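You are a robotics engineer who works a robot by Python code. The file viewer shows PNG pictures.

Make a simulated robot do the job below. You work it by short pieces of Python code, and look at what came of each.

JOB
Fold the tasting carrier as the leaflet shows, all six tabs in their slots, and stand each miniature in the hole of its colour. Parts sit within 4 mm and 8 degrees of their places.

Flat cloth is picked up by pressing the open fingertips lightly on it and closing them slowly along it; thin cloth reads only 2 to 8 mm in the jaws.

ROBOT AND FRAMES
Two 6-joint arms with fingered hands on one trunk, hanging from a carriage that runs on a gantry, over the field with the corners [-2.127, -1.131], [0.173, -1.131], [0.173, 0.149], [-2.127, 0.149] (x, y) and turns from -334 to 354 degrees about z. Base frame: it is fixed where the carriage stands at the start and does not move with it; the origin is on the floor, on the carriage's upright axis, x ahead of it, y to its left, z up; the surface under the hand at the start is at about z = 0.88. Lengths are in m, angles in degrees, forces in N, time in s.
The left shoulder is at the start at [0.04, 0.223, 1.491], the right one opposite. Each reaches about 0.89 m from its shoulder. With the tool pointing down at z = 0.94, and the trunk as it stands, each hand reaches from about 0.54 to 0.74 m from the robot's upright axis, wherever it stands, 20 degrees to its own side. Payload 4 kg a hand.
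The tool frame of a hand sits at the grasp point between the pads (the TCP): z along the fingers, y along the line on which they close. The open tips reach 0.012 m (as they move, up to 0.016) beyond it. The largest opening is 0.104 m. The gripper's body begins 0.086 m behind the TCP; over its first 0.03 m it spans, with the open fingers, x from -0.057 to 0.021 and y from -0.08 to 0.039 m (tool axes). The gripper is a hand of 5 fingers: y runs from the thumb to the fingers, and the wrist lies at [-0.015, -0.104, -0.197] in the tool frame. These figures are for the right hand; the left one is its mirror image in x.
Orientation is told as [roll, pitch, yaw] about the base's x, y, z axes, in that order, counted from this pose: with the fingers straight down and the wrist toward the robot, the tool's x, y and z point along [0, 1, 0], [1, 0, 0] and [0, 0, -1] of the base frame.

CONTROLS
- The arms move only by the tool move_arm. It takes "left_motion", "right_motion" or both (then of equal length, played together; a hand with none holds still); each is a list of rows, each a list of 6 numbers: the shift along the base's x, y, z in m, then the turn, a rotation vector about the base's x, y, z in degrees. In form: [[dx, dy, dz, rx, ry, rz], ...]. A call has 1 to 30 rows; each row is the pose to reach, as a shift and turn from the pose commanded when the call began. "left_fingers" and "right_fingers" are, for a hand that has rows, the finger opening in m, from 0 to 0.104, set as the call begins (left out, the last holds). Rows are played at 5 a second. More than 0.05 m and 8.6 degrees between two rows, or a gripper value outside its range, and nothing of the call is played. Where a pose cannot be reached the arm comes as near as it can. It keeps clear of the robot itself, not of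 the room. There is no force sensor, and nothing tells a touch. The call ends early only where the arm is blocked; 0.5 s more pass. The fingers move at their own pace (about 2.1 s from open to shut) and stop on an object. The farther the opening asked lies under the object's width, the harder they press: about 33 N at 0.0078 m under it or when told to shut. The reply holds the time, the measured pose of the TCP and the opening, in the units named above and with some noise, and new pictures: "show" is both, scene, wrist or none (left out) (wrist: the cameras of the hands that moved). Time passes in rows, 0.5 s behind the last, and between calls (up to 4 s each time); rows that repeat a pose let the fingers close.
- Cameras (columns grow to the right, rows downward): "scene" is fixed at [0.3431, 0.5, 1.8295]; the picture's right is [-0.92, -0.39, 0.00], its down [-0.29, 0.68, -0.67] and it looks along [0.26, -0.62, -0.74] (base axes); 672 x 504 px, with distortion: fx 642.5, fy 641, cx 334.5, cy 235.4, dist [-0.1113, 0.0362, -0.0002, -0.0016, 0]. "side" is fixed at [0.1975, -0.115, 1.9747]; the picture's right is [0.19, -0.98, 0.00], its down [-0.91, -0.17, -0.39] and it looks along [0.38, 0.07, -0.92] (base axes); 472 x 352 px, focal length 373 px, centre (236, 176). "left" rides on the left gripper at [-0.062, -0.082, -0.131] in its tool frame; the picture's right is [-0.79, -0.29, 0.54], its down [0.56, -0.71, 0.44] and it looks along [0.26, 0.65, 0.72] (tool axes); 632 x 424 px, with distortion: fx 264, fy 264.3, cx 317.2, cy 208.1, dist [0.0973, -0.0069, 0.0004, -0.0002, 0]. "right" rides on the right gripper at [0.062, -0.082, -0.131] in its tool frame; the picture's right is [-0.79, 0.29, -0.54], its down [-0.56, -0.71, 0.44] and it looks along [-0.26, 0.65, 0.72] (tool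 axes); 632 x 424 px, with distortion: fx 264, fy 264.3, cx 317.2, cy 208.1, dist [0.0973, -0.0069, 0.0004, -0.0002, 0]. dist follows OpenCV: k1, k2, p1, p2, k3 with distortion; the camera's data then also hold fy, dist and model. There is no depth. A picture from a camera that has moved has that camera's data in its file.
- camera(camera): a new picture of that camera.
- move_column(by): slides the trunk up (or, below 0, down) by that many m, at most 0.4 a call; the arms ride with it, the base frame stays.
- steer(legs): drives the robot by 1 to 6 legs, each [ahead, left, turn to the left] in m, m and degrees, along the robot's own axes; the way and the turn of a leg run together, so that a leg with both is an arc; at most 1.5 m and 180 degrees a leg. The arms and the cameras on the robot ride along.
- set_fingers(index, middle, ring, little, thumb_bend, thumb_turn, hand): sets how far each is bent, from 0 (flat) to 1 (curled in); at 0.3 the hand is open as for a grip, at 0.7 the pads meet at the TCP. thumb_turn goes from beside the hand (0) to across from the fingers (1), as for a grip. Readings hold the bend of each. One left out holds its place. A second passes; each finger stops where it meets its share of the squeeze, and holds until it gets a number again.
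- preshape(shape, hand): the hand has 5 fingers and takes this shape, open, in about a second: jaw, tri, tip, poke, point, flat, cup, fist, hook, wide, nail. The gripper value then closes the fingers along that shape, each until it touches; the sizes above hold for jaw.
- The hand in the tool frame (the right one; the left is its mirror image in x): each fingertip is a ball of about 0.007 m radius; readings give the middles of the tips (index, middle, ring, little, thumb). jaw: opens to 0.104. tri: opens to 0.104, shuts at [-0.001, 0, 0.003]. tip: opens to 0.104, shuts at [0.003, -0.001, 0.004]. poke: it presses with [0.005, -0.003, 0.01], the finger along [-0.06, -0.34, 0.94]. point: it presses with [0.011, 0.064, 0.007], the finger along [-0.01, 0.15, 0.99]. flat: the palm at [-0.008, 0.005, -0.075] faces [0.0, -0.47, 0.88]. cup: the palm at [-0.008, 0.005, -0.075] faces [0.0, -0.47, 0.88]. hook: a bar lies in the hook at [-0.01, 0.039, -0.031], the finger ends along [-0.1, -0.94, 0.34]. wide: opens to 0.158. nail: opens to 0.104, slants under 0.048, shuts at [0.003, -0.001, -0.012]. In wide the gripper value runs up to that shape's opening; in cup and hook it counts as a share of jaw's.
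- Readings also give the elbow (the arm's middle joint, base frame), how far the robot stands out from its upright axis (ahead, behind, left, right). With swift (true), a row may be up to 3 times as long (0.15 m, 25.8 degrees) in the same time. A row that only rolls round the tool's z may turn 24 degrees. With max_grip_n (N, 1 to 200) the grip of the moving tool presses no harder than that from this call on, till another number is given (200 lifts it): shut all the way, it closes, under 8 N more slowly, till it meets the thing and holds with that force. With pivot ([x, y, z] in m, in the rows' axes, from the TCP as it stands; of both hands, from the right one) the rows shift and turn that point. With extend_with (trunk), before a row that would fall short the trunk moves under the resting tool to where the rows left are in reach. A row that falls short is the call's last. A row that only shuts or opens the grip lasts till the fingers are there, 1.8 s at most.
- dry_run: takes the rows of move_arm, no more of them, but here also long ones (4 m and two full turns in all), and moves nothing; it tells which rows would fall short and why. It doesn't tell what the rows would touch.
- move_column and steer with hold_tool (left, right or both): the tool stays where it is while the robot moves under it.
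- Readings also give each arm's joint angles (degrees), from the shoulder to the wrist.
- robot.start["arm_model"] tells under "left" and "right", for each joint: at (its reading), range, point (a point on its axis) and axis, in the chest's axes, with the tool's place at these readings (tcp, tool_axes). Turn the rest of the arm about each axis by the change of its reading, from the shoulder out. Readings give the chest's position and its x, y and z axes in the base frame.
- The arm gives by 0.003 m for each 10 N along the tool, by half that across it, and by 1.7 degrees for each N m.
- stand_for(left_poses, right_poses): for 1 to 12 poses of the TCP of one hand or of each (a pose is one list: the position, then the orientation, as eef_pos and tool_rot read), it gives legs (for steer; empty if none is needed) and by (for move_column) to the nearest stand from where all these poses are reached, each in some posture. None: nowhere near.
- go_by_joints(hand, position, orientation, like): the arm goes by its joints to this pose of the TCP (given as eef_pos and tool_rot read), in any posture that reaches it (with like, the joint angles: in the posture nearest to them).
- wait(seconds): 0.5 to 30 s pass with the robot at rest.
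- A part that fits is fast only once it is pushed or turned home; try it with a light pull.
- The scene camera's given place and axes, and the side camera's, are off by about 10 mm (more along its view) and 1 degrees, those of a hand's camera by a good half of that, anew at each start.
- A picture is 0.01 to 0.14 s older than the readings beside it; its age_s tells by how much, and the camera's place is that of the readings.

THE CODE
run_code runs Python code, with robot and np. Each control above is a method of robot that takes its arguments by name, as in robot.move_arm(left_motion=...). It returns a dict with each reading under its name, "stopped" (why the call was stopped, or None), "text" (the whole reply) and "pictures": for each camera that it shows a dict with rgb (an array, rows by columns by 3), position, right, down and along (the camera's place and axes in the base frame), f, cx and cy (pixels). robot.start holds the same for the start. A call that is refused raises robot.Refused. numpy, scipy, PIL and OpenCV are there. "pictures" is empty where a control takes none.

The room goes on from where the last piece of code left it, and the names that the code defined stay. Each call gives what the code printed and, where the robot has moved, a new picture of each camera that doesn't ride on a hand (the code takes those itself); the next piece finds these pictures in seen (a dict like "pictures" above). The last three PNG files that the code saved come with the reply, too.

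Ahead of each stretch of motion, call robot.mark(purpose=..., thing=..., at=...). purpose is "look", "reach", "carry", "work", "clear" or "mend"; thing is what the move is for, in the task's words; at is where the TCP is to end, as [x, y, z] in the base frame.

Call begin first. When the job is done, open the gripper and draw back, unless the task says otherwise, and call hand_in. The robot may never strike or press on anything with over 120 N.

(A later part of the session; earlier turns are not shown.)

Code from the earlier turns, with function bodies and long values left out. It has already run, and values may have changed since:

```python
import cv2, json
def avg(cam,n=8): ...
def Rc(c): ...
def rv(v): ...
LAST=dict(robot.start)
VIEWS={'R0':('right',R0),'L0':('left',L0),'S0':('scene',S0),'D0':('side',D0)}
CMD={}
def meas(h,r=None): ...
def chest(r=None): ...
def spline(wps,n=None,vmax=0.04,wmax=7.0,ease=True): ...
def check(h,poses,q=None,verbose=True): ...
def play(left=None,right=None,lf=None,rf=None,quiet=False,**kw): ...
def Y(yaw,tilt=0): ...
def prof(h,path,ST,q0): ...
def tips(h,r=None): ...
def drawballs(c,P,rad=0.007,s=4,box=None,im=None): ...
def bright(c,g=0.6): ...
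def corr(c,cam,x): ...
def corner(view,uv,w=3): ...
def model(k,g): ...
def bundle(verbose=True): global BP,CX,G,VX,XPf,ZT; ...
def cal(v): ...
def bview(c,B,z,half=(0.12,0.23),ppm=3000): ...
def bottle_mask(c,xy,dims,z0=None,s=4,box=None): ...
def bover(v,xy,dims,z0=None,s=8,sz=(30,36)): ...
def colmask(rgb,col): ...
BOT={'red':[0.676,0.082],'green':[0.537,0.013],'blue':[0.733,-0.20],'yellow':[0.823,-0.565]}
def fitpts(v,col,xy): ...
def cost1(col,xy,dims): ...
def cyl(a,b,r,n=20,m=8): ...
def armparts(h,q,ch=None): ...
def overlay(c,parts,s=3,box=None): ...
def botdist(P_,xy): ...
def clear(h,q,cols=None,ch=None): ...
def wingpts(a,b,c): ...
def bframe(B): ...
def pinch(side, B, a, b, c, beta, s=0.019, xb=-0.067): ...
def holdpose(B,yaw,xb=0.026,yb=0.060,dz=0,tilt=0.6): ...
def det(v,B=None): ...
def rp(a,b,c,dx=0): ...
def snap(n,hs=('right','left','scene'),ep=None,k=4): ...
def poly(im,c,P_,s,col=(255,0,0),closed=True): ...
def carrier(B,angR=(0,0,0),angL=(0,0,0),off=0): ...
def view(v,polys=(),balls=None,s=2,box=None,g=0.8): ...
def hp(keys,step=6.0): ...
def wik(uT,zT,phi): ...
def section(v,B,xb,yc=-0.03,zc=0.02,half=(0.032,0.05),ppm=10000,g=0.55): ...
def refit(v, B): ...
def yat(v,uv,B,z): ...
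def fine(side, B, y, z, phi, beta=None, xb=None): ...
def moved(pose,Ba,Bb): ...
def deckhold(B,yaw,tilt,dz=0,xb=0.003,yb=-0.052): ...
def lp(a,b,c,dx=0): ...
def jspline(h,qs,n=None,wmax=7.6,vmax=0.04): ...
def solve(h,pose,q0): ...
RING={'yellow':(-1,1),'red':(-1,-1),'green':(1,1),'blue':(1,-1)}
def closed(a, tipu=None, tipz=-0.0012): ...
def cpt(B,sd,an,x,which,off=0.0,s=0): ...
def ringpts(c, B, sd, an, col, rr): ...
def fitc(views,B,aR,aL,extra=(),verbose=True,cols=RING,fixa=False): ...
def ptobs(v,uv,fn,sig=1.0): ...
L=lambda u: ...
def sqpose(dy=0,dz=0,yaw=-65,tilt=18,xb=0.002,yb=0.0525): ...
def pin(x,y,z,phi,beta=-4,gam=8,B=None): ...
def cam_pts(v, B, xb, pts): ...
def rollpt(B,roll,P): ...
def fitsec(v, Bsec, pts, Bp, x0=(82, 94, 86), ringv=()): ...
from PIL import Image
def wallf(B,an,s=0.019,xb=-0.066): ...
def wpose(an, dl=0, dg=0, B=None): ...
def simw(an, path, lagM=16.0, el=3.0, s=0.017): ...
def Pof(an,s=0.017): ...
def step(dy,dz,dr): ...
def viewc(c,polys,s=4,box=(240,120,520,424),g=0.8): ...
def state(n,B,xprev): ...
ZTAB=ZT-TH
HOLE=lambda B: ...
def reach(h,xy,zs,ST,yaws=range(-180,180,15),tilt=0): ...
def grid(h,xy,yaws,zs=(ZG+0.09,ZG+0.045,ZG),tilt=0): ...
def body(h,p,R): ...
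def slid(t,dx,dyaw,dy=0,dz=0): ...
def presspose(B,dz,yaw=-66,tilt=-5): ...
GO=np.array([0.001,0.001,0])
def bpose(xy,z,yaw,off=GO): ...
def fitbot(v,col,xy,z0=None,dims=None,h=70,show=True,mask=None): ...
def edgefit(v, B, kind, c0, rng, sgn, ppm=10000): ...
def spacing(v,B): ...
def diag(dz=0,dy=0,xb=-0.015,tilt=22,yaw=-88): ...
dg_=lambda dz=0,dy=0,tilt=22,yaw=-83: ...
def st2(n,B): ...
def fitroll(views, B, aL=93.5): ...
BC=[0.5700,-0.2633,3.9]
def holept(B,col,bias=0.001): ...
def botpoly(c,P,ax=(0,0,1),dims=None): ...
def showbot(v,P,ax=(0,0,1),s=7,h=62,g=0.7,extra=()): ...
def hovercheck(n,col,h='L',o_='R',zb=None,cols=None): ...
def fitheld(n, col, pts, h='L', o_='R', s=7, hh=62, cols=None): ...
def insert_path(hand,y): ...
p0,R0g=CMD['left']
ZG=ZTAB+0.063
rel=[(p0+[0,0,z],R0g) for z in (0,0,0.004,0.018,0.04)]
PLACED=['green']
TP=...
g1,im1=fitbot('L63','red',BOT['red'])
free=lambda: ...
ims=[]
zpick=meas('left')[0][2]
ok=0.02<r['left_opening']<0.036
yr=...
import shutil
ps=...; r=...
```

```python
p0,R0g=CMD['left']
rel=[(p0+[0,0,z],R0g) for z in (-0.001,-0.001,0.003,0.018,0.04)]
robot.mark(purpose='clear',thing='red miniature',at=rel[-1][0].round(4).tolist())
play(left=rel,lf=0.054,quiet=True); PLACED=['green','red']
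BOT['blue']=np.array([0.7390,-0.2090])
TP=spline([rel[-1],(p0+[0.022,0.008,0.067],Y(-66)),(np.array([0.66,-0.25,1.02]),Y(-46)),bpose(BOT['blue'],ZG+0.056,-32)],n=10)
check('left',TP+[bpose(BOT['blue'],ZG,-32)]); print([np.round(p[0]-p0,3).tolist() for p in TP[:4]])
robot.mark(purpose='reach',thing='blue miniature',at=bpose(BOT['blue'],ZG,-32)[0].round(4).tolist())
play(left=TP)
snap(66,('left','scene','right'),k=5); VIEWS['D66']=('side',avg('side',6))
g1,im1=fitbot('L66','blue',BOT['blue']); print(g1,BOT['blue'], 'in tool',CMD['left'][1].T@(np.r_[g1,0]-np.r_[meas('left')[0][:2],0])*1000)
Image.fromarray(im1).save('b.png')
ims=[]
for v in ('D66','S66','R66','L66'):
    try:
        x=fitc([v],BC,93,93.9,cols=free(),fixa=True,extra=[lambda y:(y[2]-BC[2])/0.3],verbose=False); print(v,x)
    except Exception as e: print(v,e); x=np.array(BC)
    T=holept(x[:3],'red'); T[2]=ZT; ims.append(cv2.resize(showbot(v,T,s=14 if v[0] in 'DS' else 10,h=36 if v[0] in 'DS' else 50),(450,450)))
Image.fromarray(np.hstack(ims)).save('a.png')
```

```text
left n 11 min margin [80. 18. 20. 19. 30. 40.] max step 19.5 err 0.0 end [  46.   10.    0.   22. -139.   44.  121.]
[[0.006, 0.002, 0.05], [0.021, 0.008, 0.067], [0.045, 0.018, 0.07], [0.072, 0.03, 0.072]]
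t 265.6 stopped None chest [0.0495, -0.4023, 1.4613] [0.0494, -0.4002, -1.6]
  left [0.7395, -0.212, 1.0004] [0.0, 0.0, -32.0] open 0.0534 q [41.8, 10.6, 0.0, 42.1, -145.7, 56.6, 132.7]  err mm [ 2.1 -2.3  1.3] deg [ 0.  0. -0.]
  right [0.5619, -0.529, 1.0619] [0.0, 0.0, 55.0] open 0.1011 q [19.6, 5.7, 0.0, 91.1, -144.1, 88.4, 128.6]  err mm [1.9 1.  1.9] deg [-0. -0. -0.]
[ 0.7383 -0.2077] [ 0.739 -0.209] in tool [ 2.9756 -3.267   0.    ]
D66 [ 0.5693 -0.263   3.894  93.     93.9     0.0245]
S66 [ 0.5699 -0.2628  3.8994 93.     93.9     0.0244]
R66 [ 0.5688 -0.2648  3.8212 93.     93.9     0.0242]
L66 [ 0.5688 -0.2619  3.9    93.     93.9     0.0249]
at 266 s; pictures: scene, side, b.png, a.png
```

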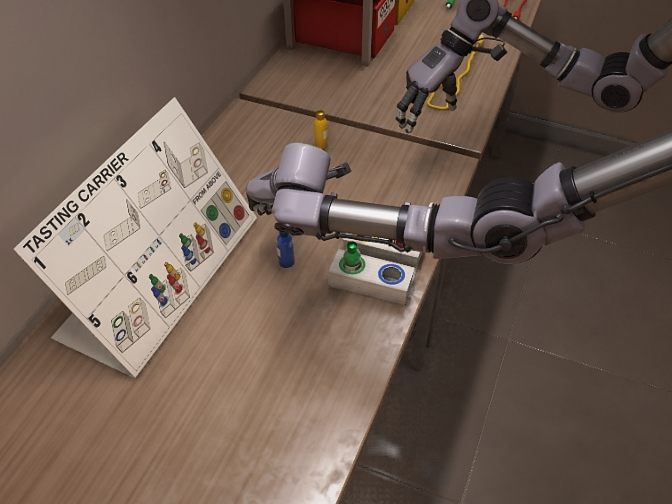

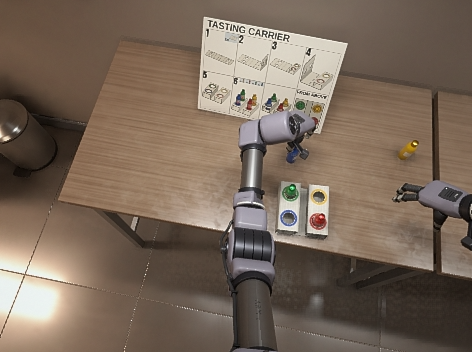

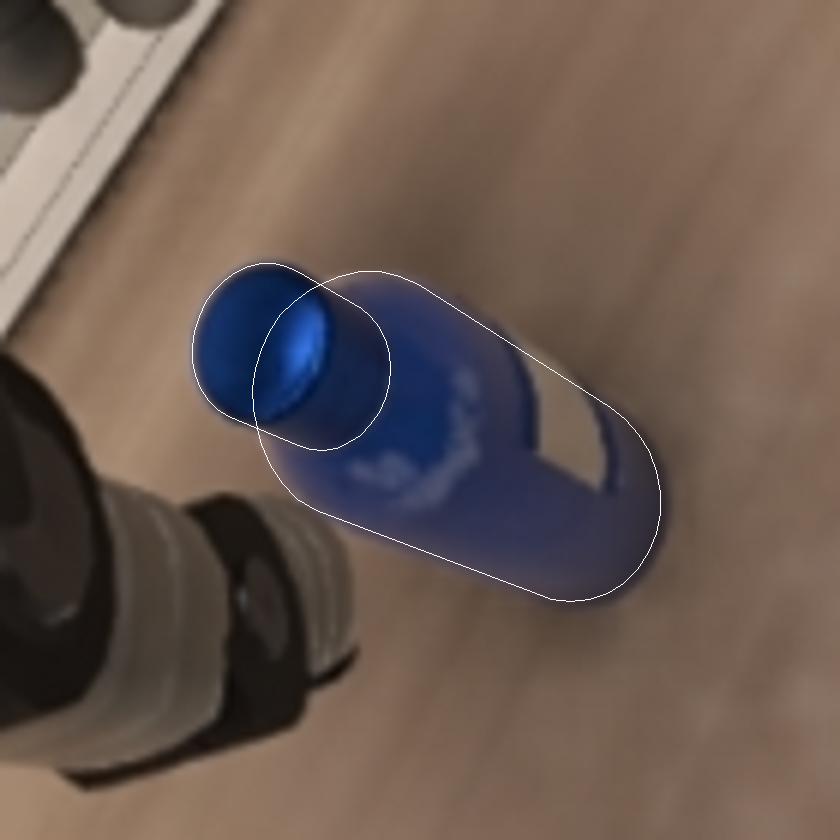

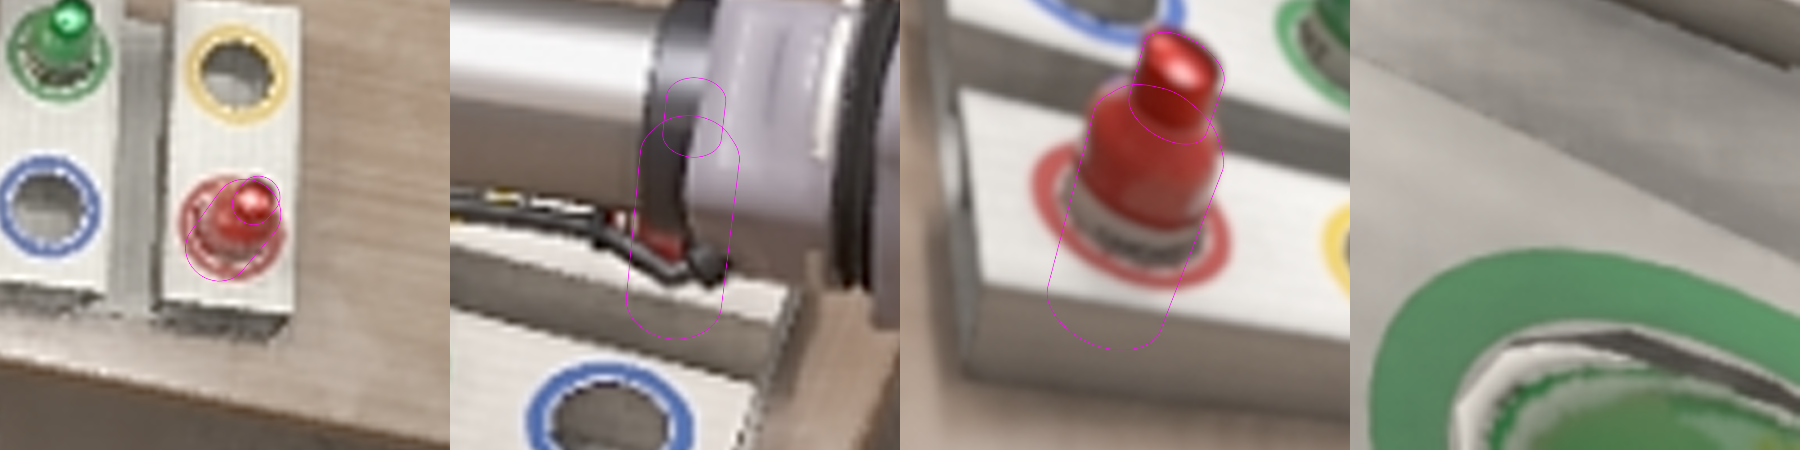

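```python
BOT['green']=holept(BC,'green')[:2]; BOT['red']=holept(BC,'red')[:2]; BOT['blue']=np.array([0.7378,-0.2072])
ps=spline([CMD['left'],bpose(BOT['blue'],ZG+0.04,-32),bpose(BOT['blue'],ZG,-32)],n=6); Q=check('left',ps); print(clear('left',Q[-1],['green','red']))
play(left=ps,quiet=True); print('err',((meas('left')[0]-CMD['left'][0])*1000).round(1))
r=play(left=[CMD['left']],lf=0.015,max_grip_n=18); print(r['left_bend'],r['left_fingertips'])
zpick=meas('left')[0][2]; ok=0.02<r['left_opening']<0.036
if ok:
    Hb=holept(BC,'blue'); zh=Hb[2]+0.063+0.011
    CP=spline([CMD['left'],bpose(BOT['blue']+[-0.003,0.002],ZG+0.03,-32),bpose([0.675,-0.165],1.012,-44),bpose([0.585,-0.152],1.016,-60),bpose(Hb+[0.006,0.03,0],1.010,-73),bpose(Hb,zh,-78)],n=14)
    check('left',CP+[bpose(Hb,ZT+0.063,-78)]); print('gap to green',min(np.linalg.norm(p[0][:2]-BOT['green']) for p in CP))
    robot.mark(purpose='carry',thing='blue miniature',at=bpose(Hb,ZT+0.063,-78)[0].round(4).tolist())
    r=play(left=CP); print(r['left_fingertips'])
    snap(67,('left','right'),k=5); VIEWS['D67']=('side',avg('side',4))
    Image.fromarray(np.hstack([view('R67',(),s=5,box=(120,0,330,180)),view('L67',(),s=3,box=(230,80,530,380))])).save('c.png')
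    hovercheck(67,'blue',cols={c:RING[c] for c in ('yellow','red')})
```

```text
left n 6 min margin [108.  29.  21.  19.  59.  40.] max step 4.5 err 0.0 end [  45.   10.    0.   23. -139.   44.  121.]
[(87, 'cam', 'green'), (102, 'j7', 'green'), (140, 'j6', 'green')]
err [-0.2 -0.8  1.1]
t 268.8 stopped None chest [0.0496, -0.4023, 1.4613] [0.0494, -0.4002, -1.6]
  left [0.7358, -0.2086, 0.9439] [0.1, -0.1, -32.0] open 0.0231 q [44.9, 9.7, 0.0, 24.5, -139.8, 44.6, 121.8]  err mm [-0.4 -0.7  0.8] deg [ 0.  -0.1  0. ]
  right [0.562, -0.5291, 1.062] [0.0, 0.0, 55.0] open 0.1011 q [19.6, 5.7, 0.0, 91.1, -144.1, 88.4, 128.6]  err mm [2.  0.9 2. ] deg [-0. -0. -0.]
[0.61, 0.61, 0.98, 0.99, 0.6, 1.0] [[-0.0077, 0.0177, 0.0044], [0.0106, 0.0182, 0.0035], [0.0256, -0.0062, -0.0597], [0.0422, -0.0096, -0.0655], [0.0002, -0.0191, 0.0028]]
left n 15 min margin [80. 27. 27. 21. 27. 43.] max step 8.6 err 0.0 end [  14.   16.    0.   73. -128.   83.   96.]
gap to green 0.06445010308207974
t 272.2 stopped None chest [0.0496, -0.4023, 1.4613] [0.0494, -0.4002, -1.6]
  left [0.5285, -0.2231, 0.9966] [0.1, 0.1, -77.7] open 0.0222 q [14.9, 17.6, 0.0, 81.0, -127.0, 88.3, 102.8]  err mm [ 1.  -0.9  0. ] deg [ 0.1 -0.1  0.3]
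  right [0.562, -0.5289, 1.062] [0.0, -0.1, 55.0] open 0.1011 q [19.6, 5.7, 0.0, 91.1, -144.1, 88.4, 128.6]  err mm [2.  1.1 2. ] deg [ 0.1 -0.1 -0. ]
[[-0.0077, 0.0177, 0.0044], [0.0106, 0.0182, 0.0035], [0.0267, -0.0047, -0.0639], [0.0433, -0.0082, -0.0698], [0.0012, -0.0197, 0.0032]]
L67 [ 0.57   -0.2635  3.9   ] target [ 0.5292 -0.2231  0.9226]
R67 [ 0.5694 -0.2643  3.8901] target [ 0.5286 -0.2239  0.9226]
at 272 s; pictures: scene, side, c.png, a.png
```

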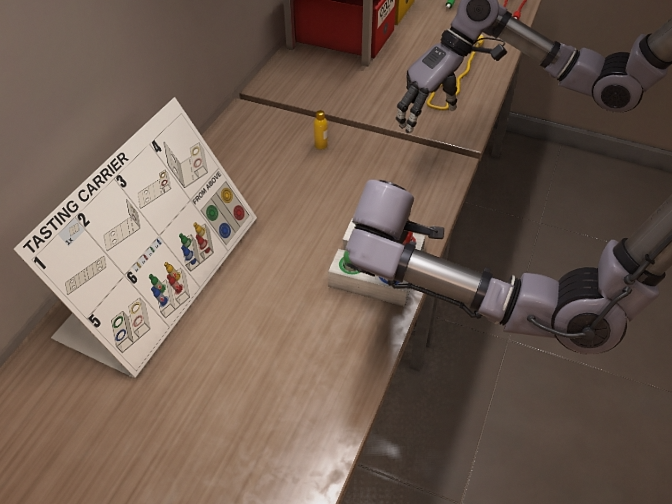

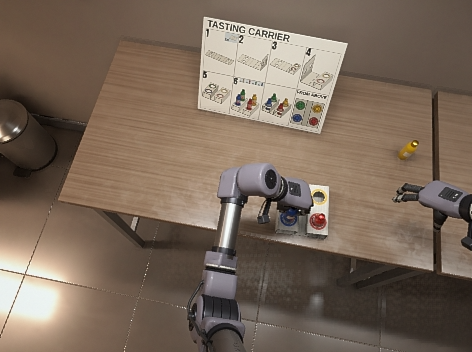

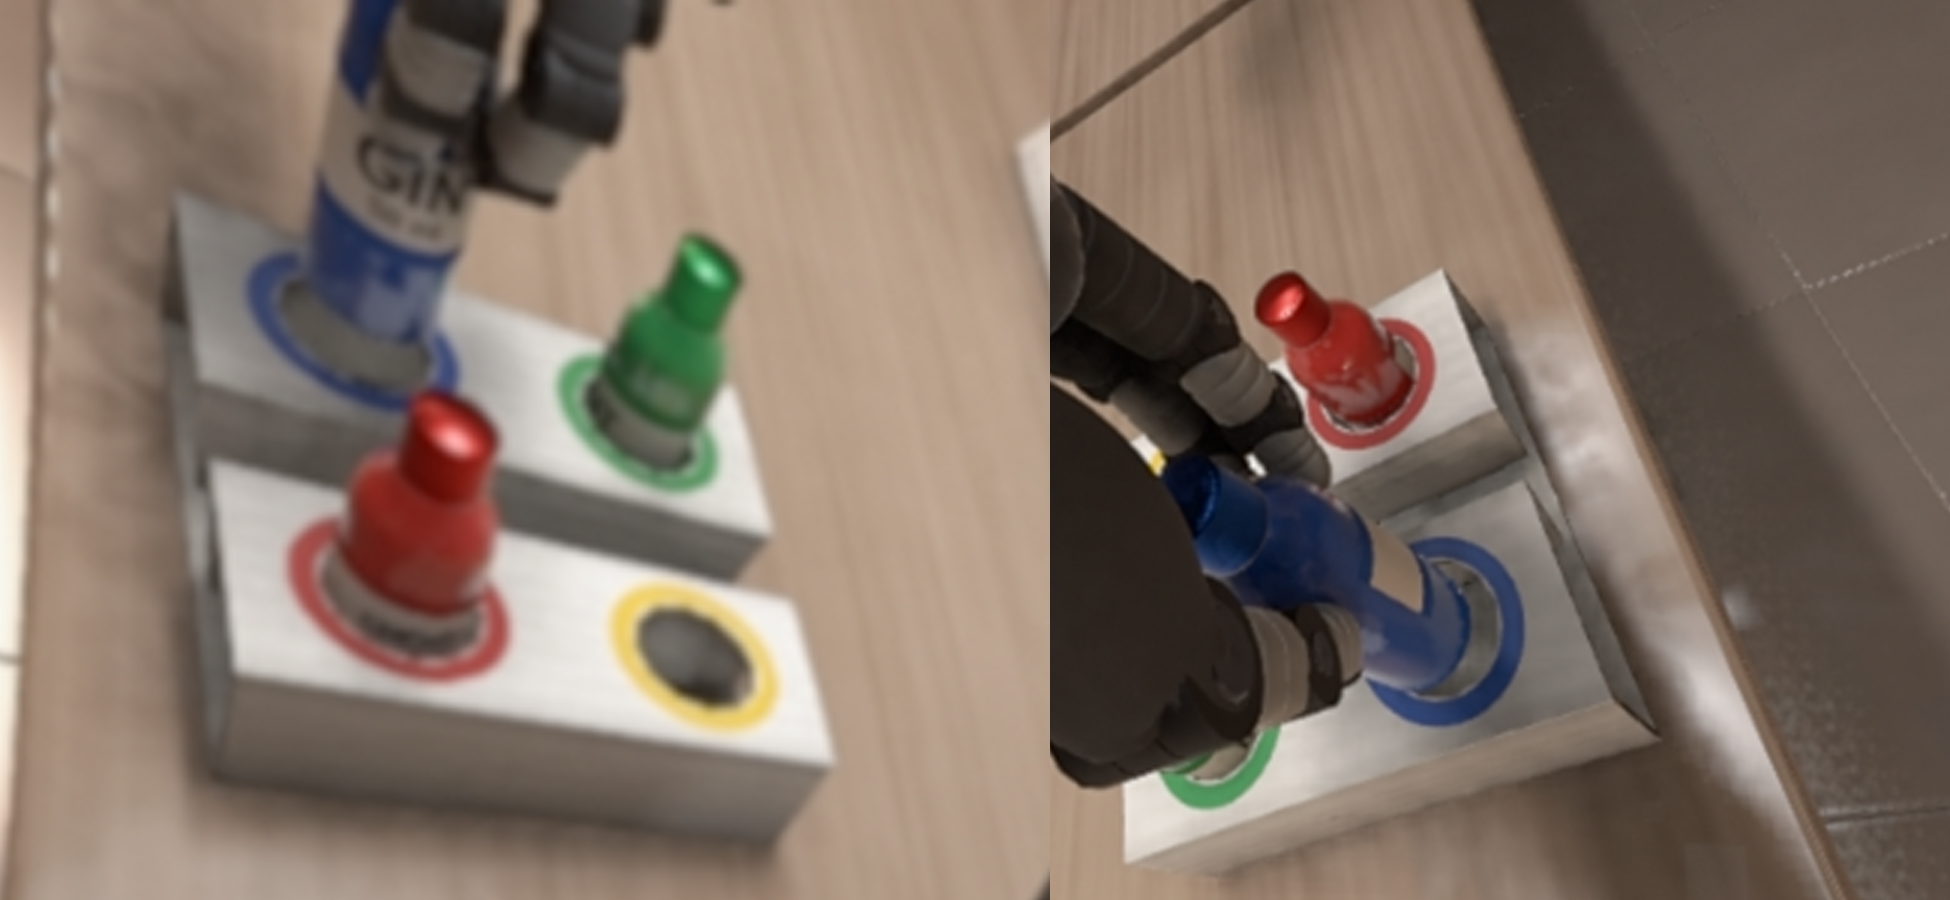

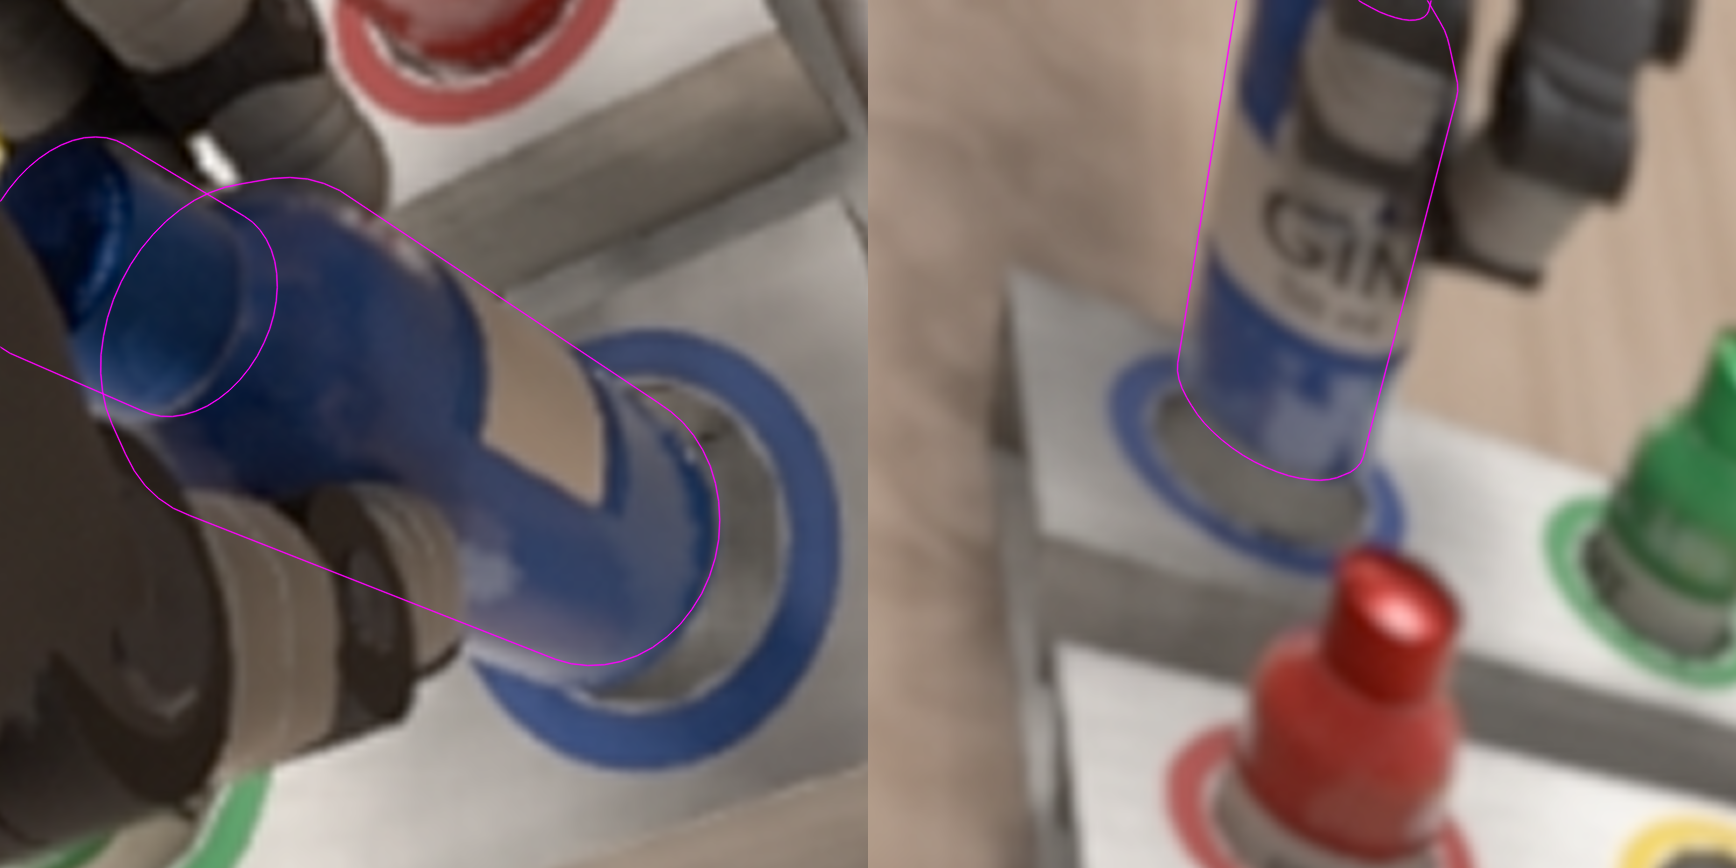

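```python
cs={c:RING[c] for c in ('yellow','red')}
yb=fitheld(67,'blue',[([(350,203),(430,258),(490,300),(580,358),(650,410),(695,465),(711,530),(695,610),(650,665),(600,688),(550,682),(480,655)],[(70,135),(120,148),(200,198)]),
                      ([(1243,60),(1225,170),(1205,270),(1187,370),(1220,432),(1270,467),(1320,480),(1365,465),(1400,360),(1425,270)],[])],cols=cs)
shutil.copy('a.png','b.png')
d=[]
for v in ('L67','R67'):
    a=fitc([v],BC,93,93.9,fixa=True,verbose=False,cols=cs,extra=[lambda y:(y[2]-BC[2])/0.3])
    b=fitc([v],BC,93,93.9,fixa=True,verbose=True,cols={c:RING[c] for c in ('blue','yellow')},extra=[lambda y:(y[2]-BC[2])/0.3,lambda y:(y[5]-a[5])/0.0002])
    d.append((holept(b[:3],'blue')-holept(a[:3],'blue'))[:2]*1000)
print(d); yb[:2]-=np.clip(np.mean(d,0),-1,1)*0.7; print(yb)
if np.abs(yb[:2]).max()<3.5 and np.abs(yb[3:]).max()<4:
    yb[2]=0.3; ps=insert_path('left',yb); check('left',ps)
    r=play(left=ps); print(r['left_fingertips'],'grip height now',meas('left')[0][2]-ZT,'at pick',zpick-ZTAB)
    snap(68,('left','right'),k=5)
    Image.fromarray(np.hstack([view('R68',(),s=5,box=(120,0,330,180)),view('L68',(),s=3,box=(230,80,530,380),g=0.6)])).save('c.png')
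```

```text
bottom offset mm [ 1.3  1.7 -0.7] tilt x,y deg [ 0.6 -2.2] rms 0.91
   L67 blue 9 centre [ 0.5352 -0.216 ] res mm [6.  7.7]
fit [ 0.5699 -0.2632  3.9    93.     93.9     0.0245] R [93.  86.9 93.4] L [93.9 86.  94.3]
   R67 blue 14 centre [ 0.529  -0.2251] res mm [ 0.2 -0.2]
   R67 yellow 48 centre [ 0.6099 -0.3045] res mm [-0.3  0. ]
fit [ 0.5695 -0.2644  3.8396 93.     93.9     0.0242] R [93.  86.9 93.4] L [93.9 86.  94.3]
[array([-0.0957,  0.303 ]), array([ 0.0649, -0.0578])]
[ 1.2742  1.6046 -0.749   0.5518 -2.2125]
left n 9 min margin [80. 28. 64. 39. 28. 70.] max step 1.8 err 0.0 end [  14.   17.    0.   72. -125.   82.   94.]
t 274.2 stopped None chest [0.0498, -0.4023, 1.4614] [0.0494, -0.4002, -1.6]
  left [0.5262, -0.221, 0.9458] [0.2, -2.2, -77.9] open 0.0222 q [13.5, 16.6, 0.0, 72.3, -124.7, 81.5, 94.7]  err mm [0.6 0.4 0.4] deg [ 0.1 -0.1  0.1]
  right [0.5623, -0.529, 1.0621] [0.0, -0.1, 55.0] open 0.1011 q [19.6, 5.7, 0.0, 91.1, -144.1, 88.4, 128.6]  err mm [2.3 1.  2.1] deg [ 0.1 -0.1 -0. ]
[[-0.0077, 0.0177, 0.0044], [0.0095, 0.0168, 0.0036], [0.0271, -0.0037, -0.0643], [0.0426, -0.0066, -0.0711], [-0.0008, -0.02, 0.0025]] grip height now 0.06321348580859198 at pick 0.06381348580859192
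at 274 s; pictures: scene, side, a.png, b.png, c.png
```

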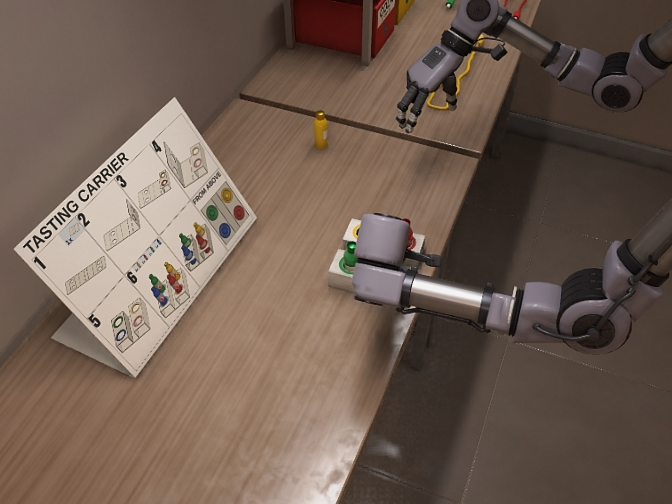

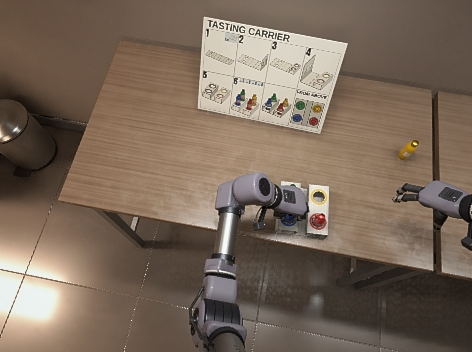

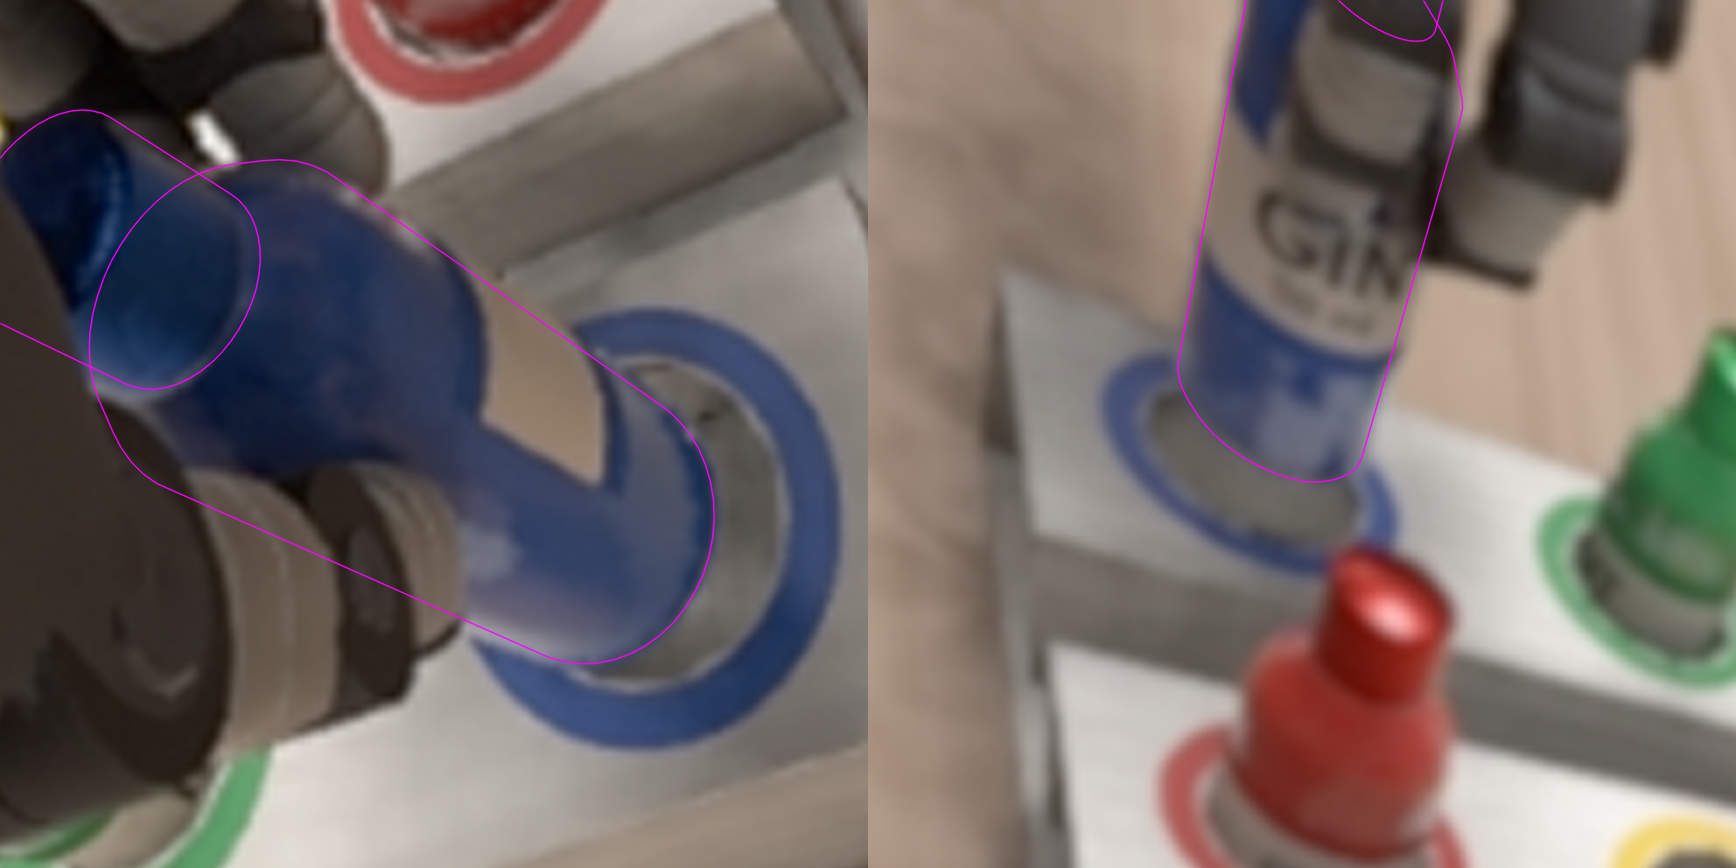

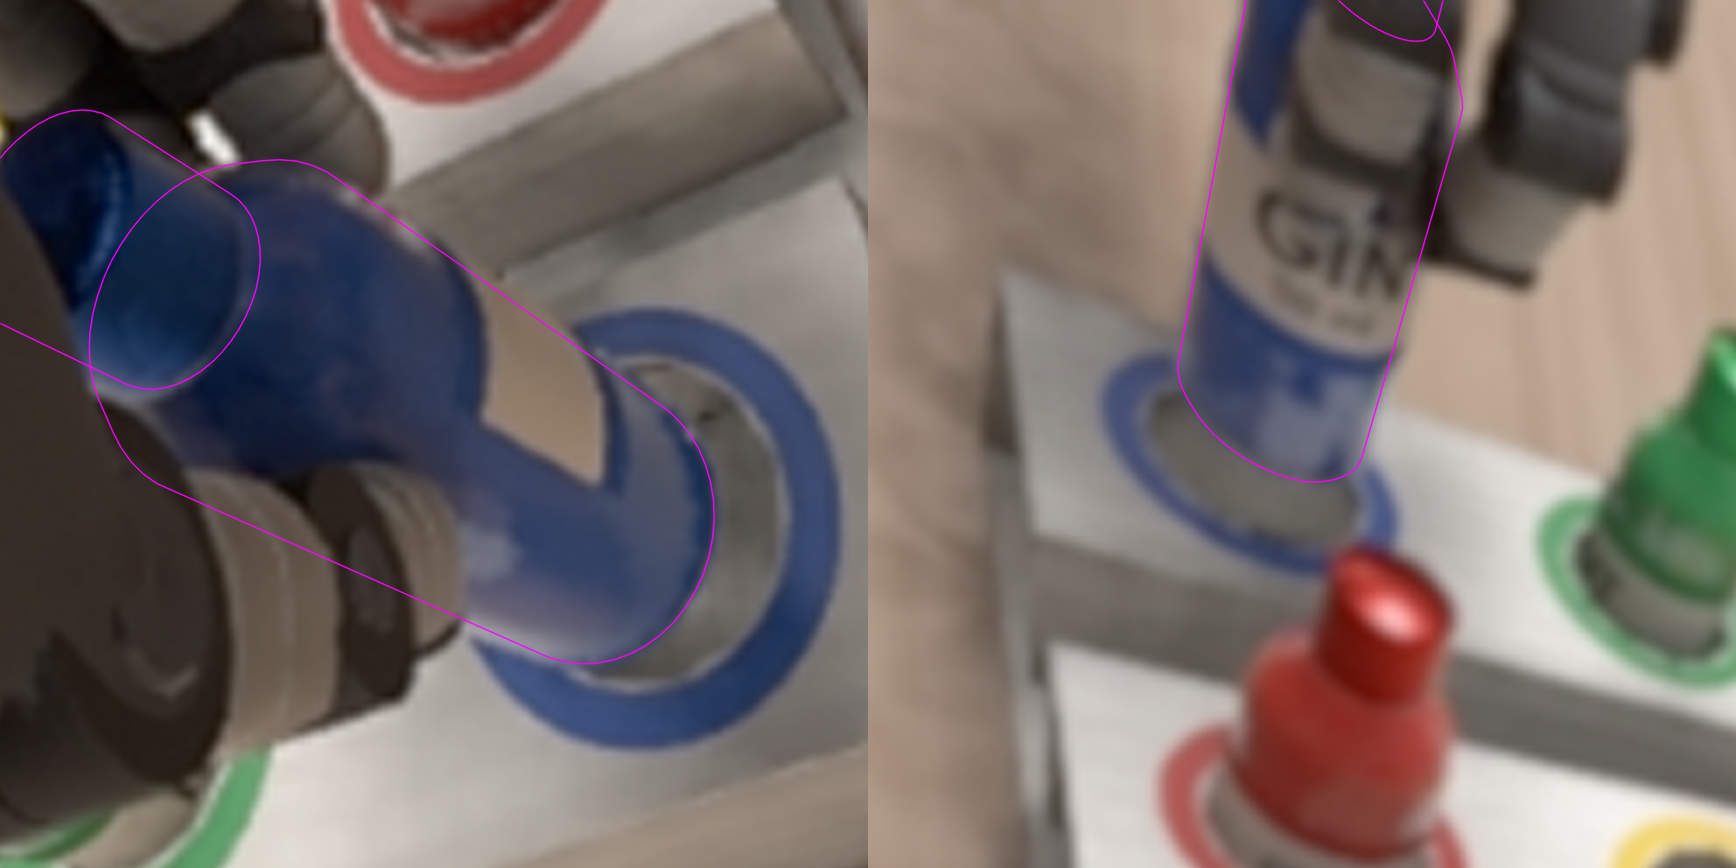

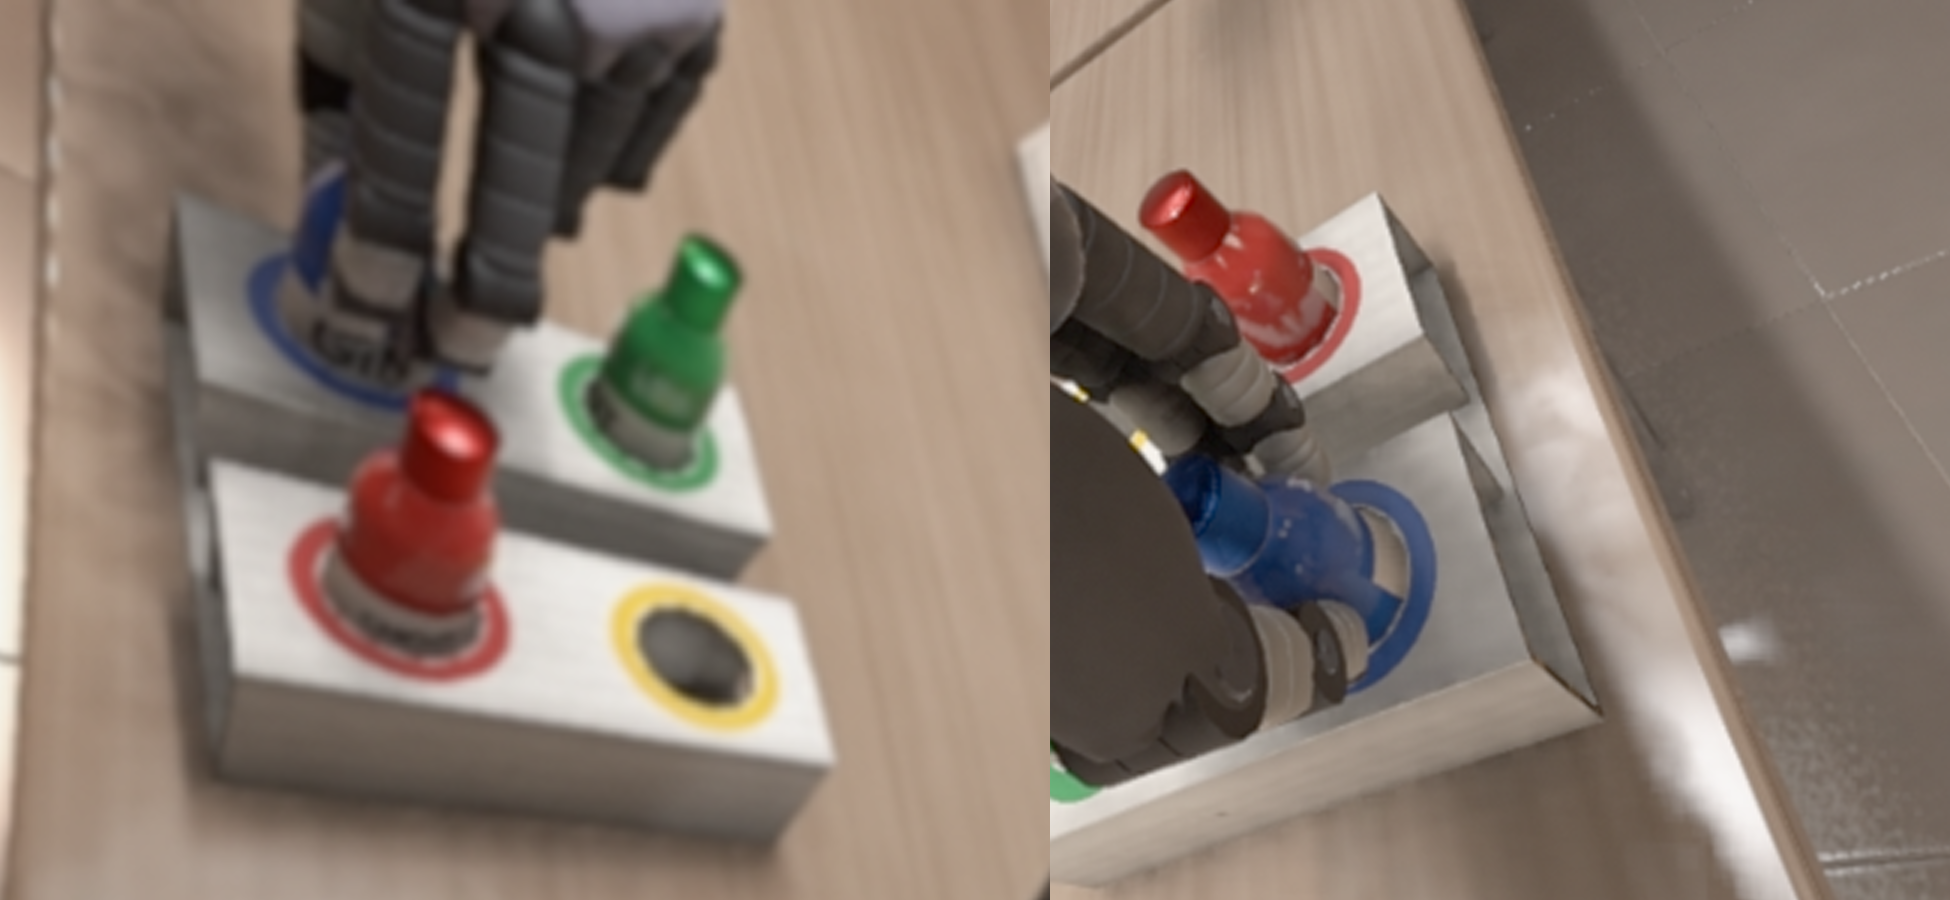

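```python
BOT['blue']=holept(BC,'blue')[:2]; Hy=holept(BC,'yellow'); GOR=np.array([-0.0015,0.001,0])
bposeR=lambda xy,z,yaw:bpose(xy,z,yaw,GOR)
cp,cR=chest(); hd0=np.degrees(np.arctan2(cR[1,0],cR[0,0])); q0=np.array(LAST['right_joint angles'])
def ride(pose,ST): M=rv([0,0,ST[3]-hd0]); return np.array(ST[:3])+M@(pose[0]-cp),M@pose[1]
res=[]
for x in (0.10,0.13,0.16):
  for y in (-0.36,-0.32,-0.28):
    for hd in (6,12,18):
      ST=[x,y,cp[2],hd]; s0=ride(CMD['right'],ST); best=(-99,)
      for y1,y2 in ((30,75),(42,80),(42,92),(55,85)):
        path=spline([s0,bposeR(BOT['yellow'],ZG+0.056,y1)],n=4)+[bposeR(BOT['yellow'],ZG,y1),bposeR(BOT['yellow'],ZG+0.05,y1)]+spline([bposeR(BOT['yellow'],1.01,y1),bposeR(Hy,1.01,y2)],n=5)+[bposeR(Hy,ZT+0.063,y2),bposeR(Hy,1.04,y2)]
        m,out=prof('right',path,ST,q0); sc=m.min() if out[:,7].max()<1e-3 else -50
        best=max(best,(sc,y1,y2,m.tolist()))
      res.append((best[0],ST,best[1:]))
for r_ in sorted(res,key=lambda a:-a[0])[:10]: print(r_[0],np.round(r_[1],3),r_[2])
print({k:v for k,v in LAST.items() if 'stand' in k or 'robot' in k})
```

```text
25.6 [ 0.1   -0.28   1.461 18.   ] (30, 75, [75.0, 25.6, 28.3, 26.1, 30.8, 34.7])
25.5 [ 0.13  -0.28   1.461 18.   ] (42, 80, [71.6, 25.5, 32.9, 26.9, 28.4, 40.3])
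25.3 [ 0.16  -0.28   1.461 18.   ] (42, 80, [66.9, 25.3, 39.5, 26.9, 28.4, 38.5])
21.2 [ 0.1   -0.32   1.461 18.   ] (42, 92, [82.2, 21.2, 22.4, 25.9, 22.0, 41.0])
19.9 [ 0.13  -0.32   1.461 18.   ] (55, 85, [75.1, 19.9, 26.5, 26.8, 24.3, 43.1])
19.3 [ 0.16  -0.32   1.461 18.   ] (55, 85, [70.4, 19.3, 40.6, 26.8, 23.6, 42.7])
18.5 [ 0.13  -0.28   1.461 12.   ] (42, 80, [75.9, 18.5, 23.1, 25.5, 23.6, 42.3])
18.2 [ 0.16  -0.28   1.461 12.   ] (55, 85, [72.6, 18.2, 26.7, 26.5, 20.5, 44.1])
17.0 [ 0.1   -0.36   1.461 18.   ] (42, 92, [84.4, 17.0, 27.8, 24.4, 22.1, 40.0])
15.0 [ 0.13  -0.36   1.461 18.   ] (42, 92, [79.4, 15.0, 42.2, 23.6, 20.6, 38.2])
{'robot x, y, heading': [0.0494, -0.4002, -1.6], 'stands out': [0.581, 0.094, 0.41, 0.31]}
at 274 s; pictures: none, as the robot has not moved
```

```python
ST1=[0.10,-0.32,cp[2],18.0]; q=q0.copy()
for t in (0.25,0.5,0.75,1):
    ST=np.array([cp[0],cp[1],cp[2],hd0])*(1-t)+np.array(ST1)*t; m,out=prof('right',[CMD['right']],ST,q); q=out[-1,:7]; print(m,q.round(0),out[-1,7].round(4))
path=spline([CMD['right'],bposeR(BOT['yellow'],ZG+0.056,42)],n=8); print(prof('right',path,ST1,q)[0])
p0,R0g=CMD['left']
rel=[(p0+[0,0,z],R0g) for z in (-0.0005,-0.0005,0.003,0.018,0.042)]+spline([(p0+[0,0,0.042],R0g),(p0+[-0.003,0.005,0.07],Y(-77)),(p0+[-0.012,0.02,0.095],Y(-74))],n=3,ease=False)
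rel.append((p0+[-0.014,0.024,0.099],Y(-73.5))); check('left',rel)
robot.mark(purpose='clear',thing='blue miniature',at=rel[-1][0].round(4).tolist())
play(left=rel,lf=0.05); PLACED=['green','red','blue']
snap(69,('left','right'),k=4)
Image.fromarray(np.hstack([view('R69',(),s=5,box=(120,0,330,180)),view('L69',(),s=3,box=(230,80,530,380),g=0.7)])).save('c.png')
if m.min()>8:
    x0,y0,h0=LAST['robot x, y, heading']; dlt=rv([0,0,-h0])@np.array([ST1[0]-x0,ST1[1]+0.002-y0,0]); th=np.radians(ST1[3]-h0)
    print('chord',dlt,np.degrees(th)); 
    print(robot.stand_for(right_poses=[list(bposeR(BOT['yellow'],ZG,42)[0])+[0,0,42]])['text'][:400])
```

```text
[79.9 28.5 47.2 29.1 29.9 37.8] [  14.   17.    0.   97. -135.   85.  134.] 0.0
[72.9 40.8 42.5 38.8 36.8 31.9] [   7.   30.    0.  101. -125.   78.  140.] 0.0
[62.7 56.  38.7 49.3 49.  26.1] [  -3.   45.    0.  105. -115.   66.  146.] 0.0
[45.3 77.1 35.7 62.4 71.5 20.8] [ -21.   66.    0.  108. -102.   44.  151.] 0.0
[49.3 50.1 38.7 44.  52.7 22.9]
left n 9 min margin [79. 28. 53. 39. 25. 59.] max step 4.0 err 0.0 end [  13.   24.    0.   91. -121.   90.  113.]
t 277.6 stopped None chest [0.0497, -0.4023, 1.4613] [0.0494, -0.4002, -1.6]
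  left [0.5123, -0.1968, 1.0457] [0.4, 0.1, -73.4] open 0.0499 q [12.5, 24.1, 0.0, 91.1, -121.3, 89.5, 112.8]  err mm [0.7 0.6 1.3] deg [ 0.2 -0.4  0.1]
  right [0.5621, -0.5291, 1.062] [0.0, -0.1, 55.0] open 0.1011 q [19.6, 5.8, 0.0, 91.1, -144.0, 88.4, 128.6]  err mm [2.1 0.9 2. ] deg [ 0.1 -0.1 -0. ]
chord [0.0483 0.0836 0.    ] 19.6
legs: [[0.1236, -0.0078, 0.0], [0.0, 0.0, 15.0]]
by: -0.1
at 278 s; pictures: scene, side, c.png
```

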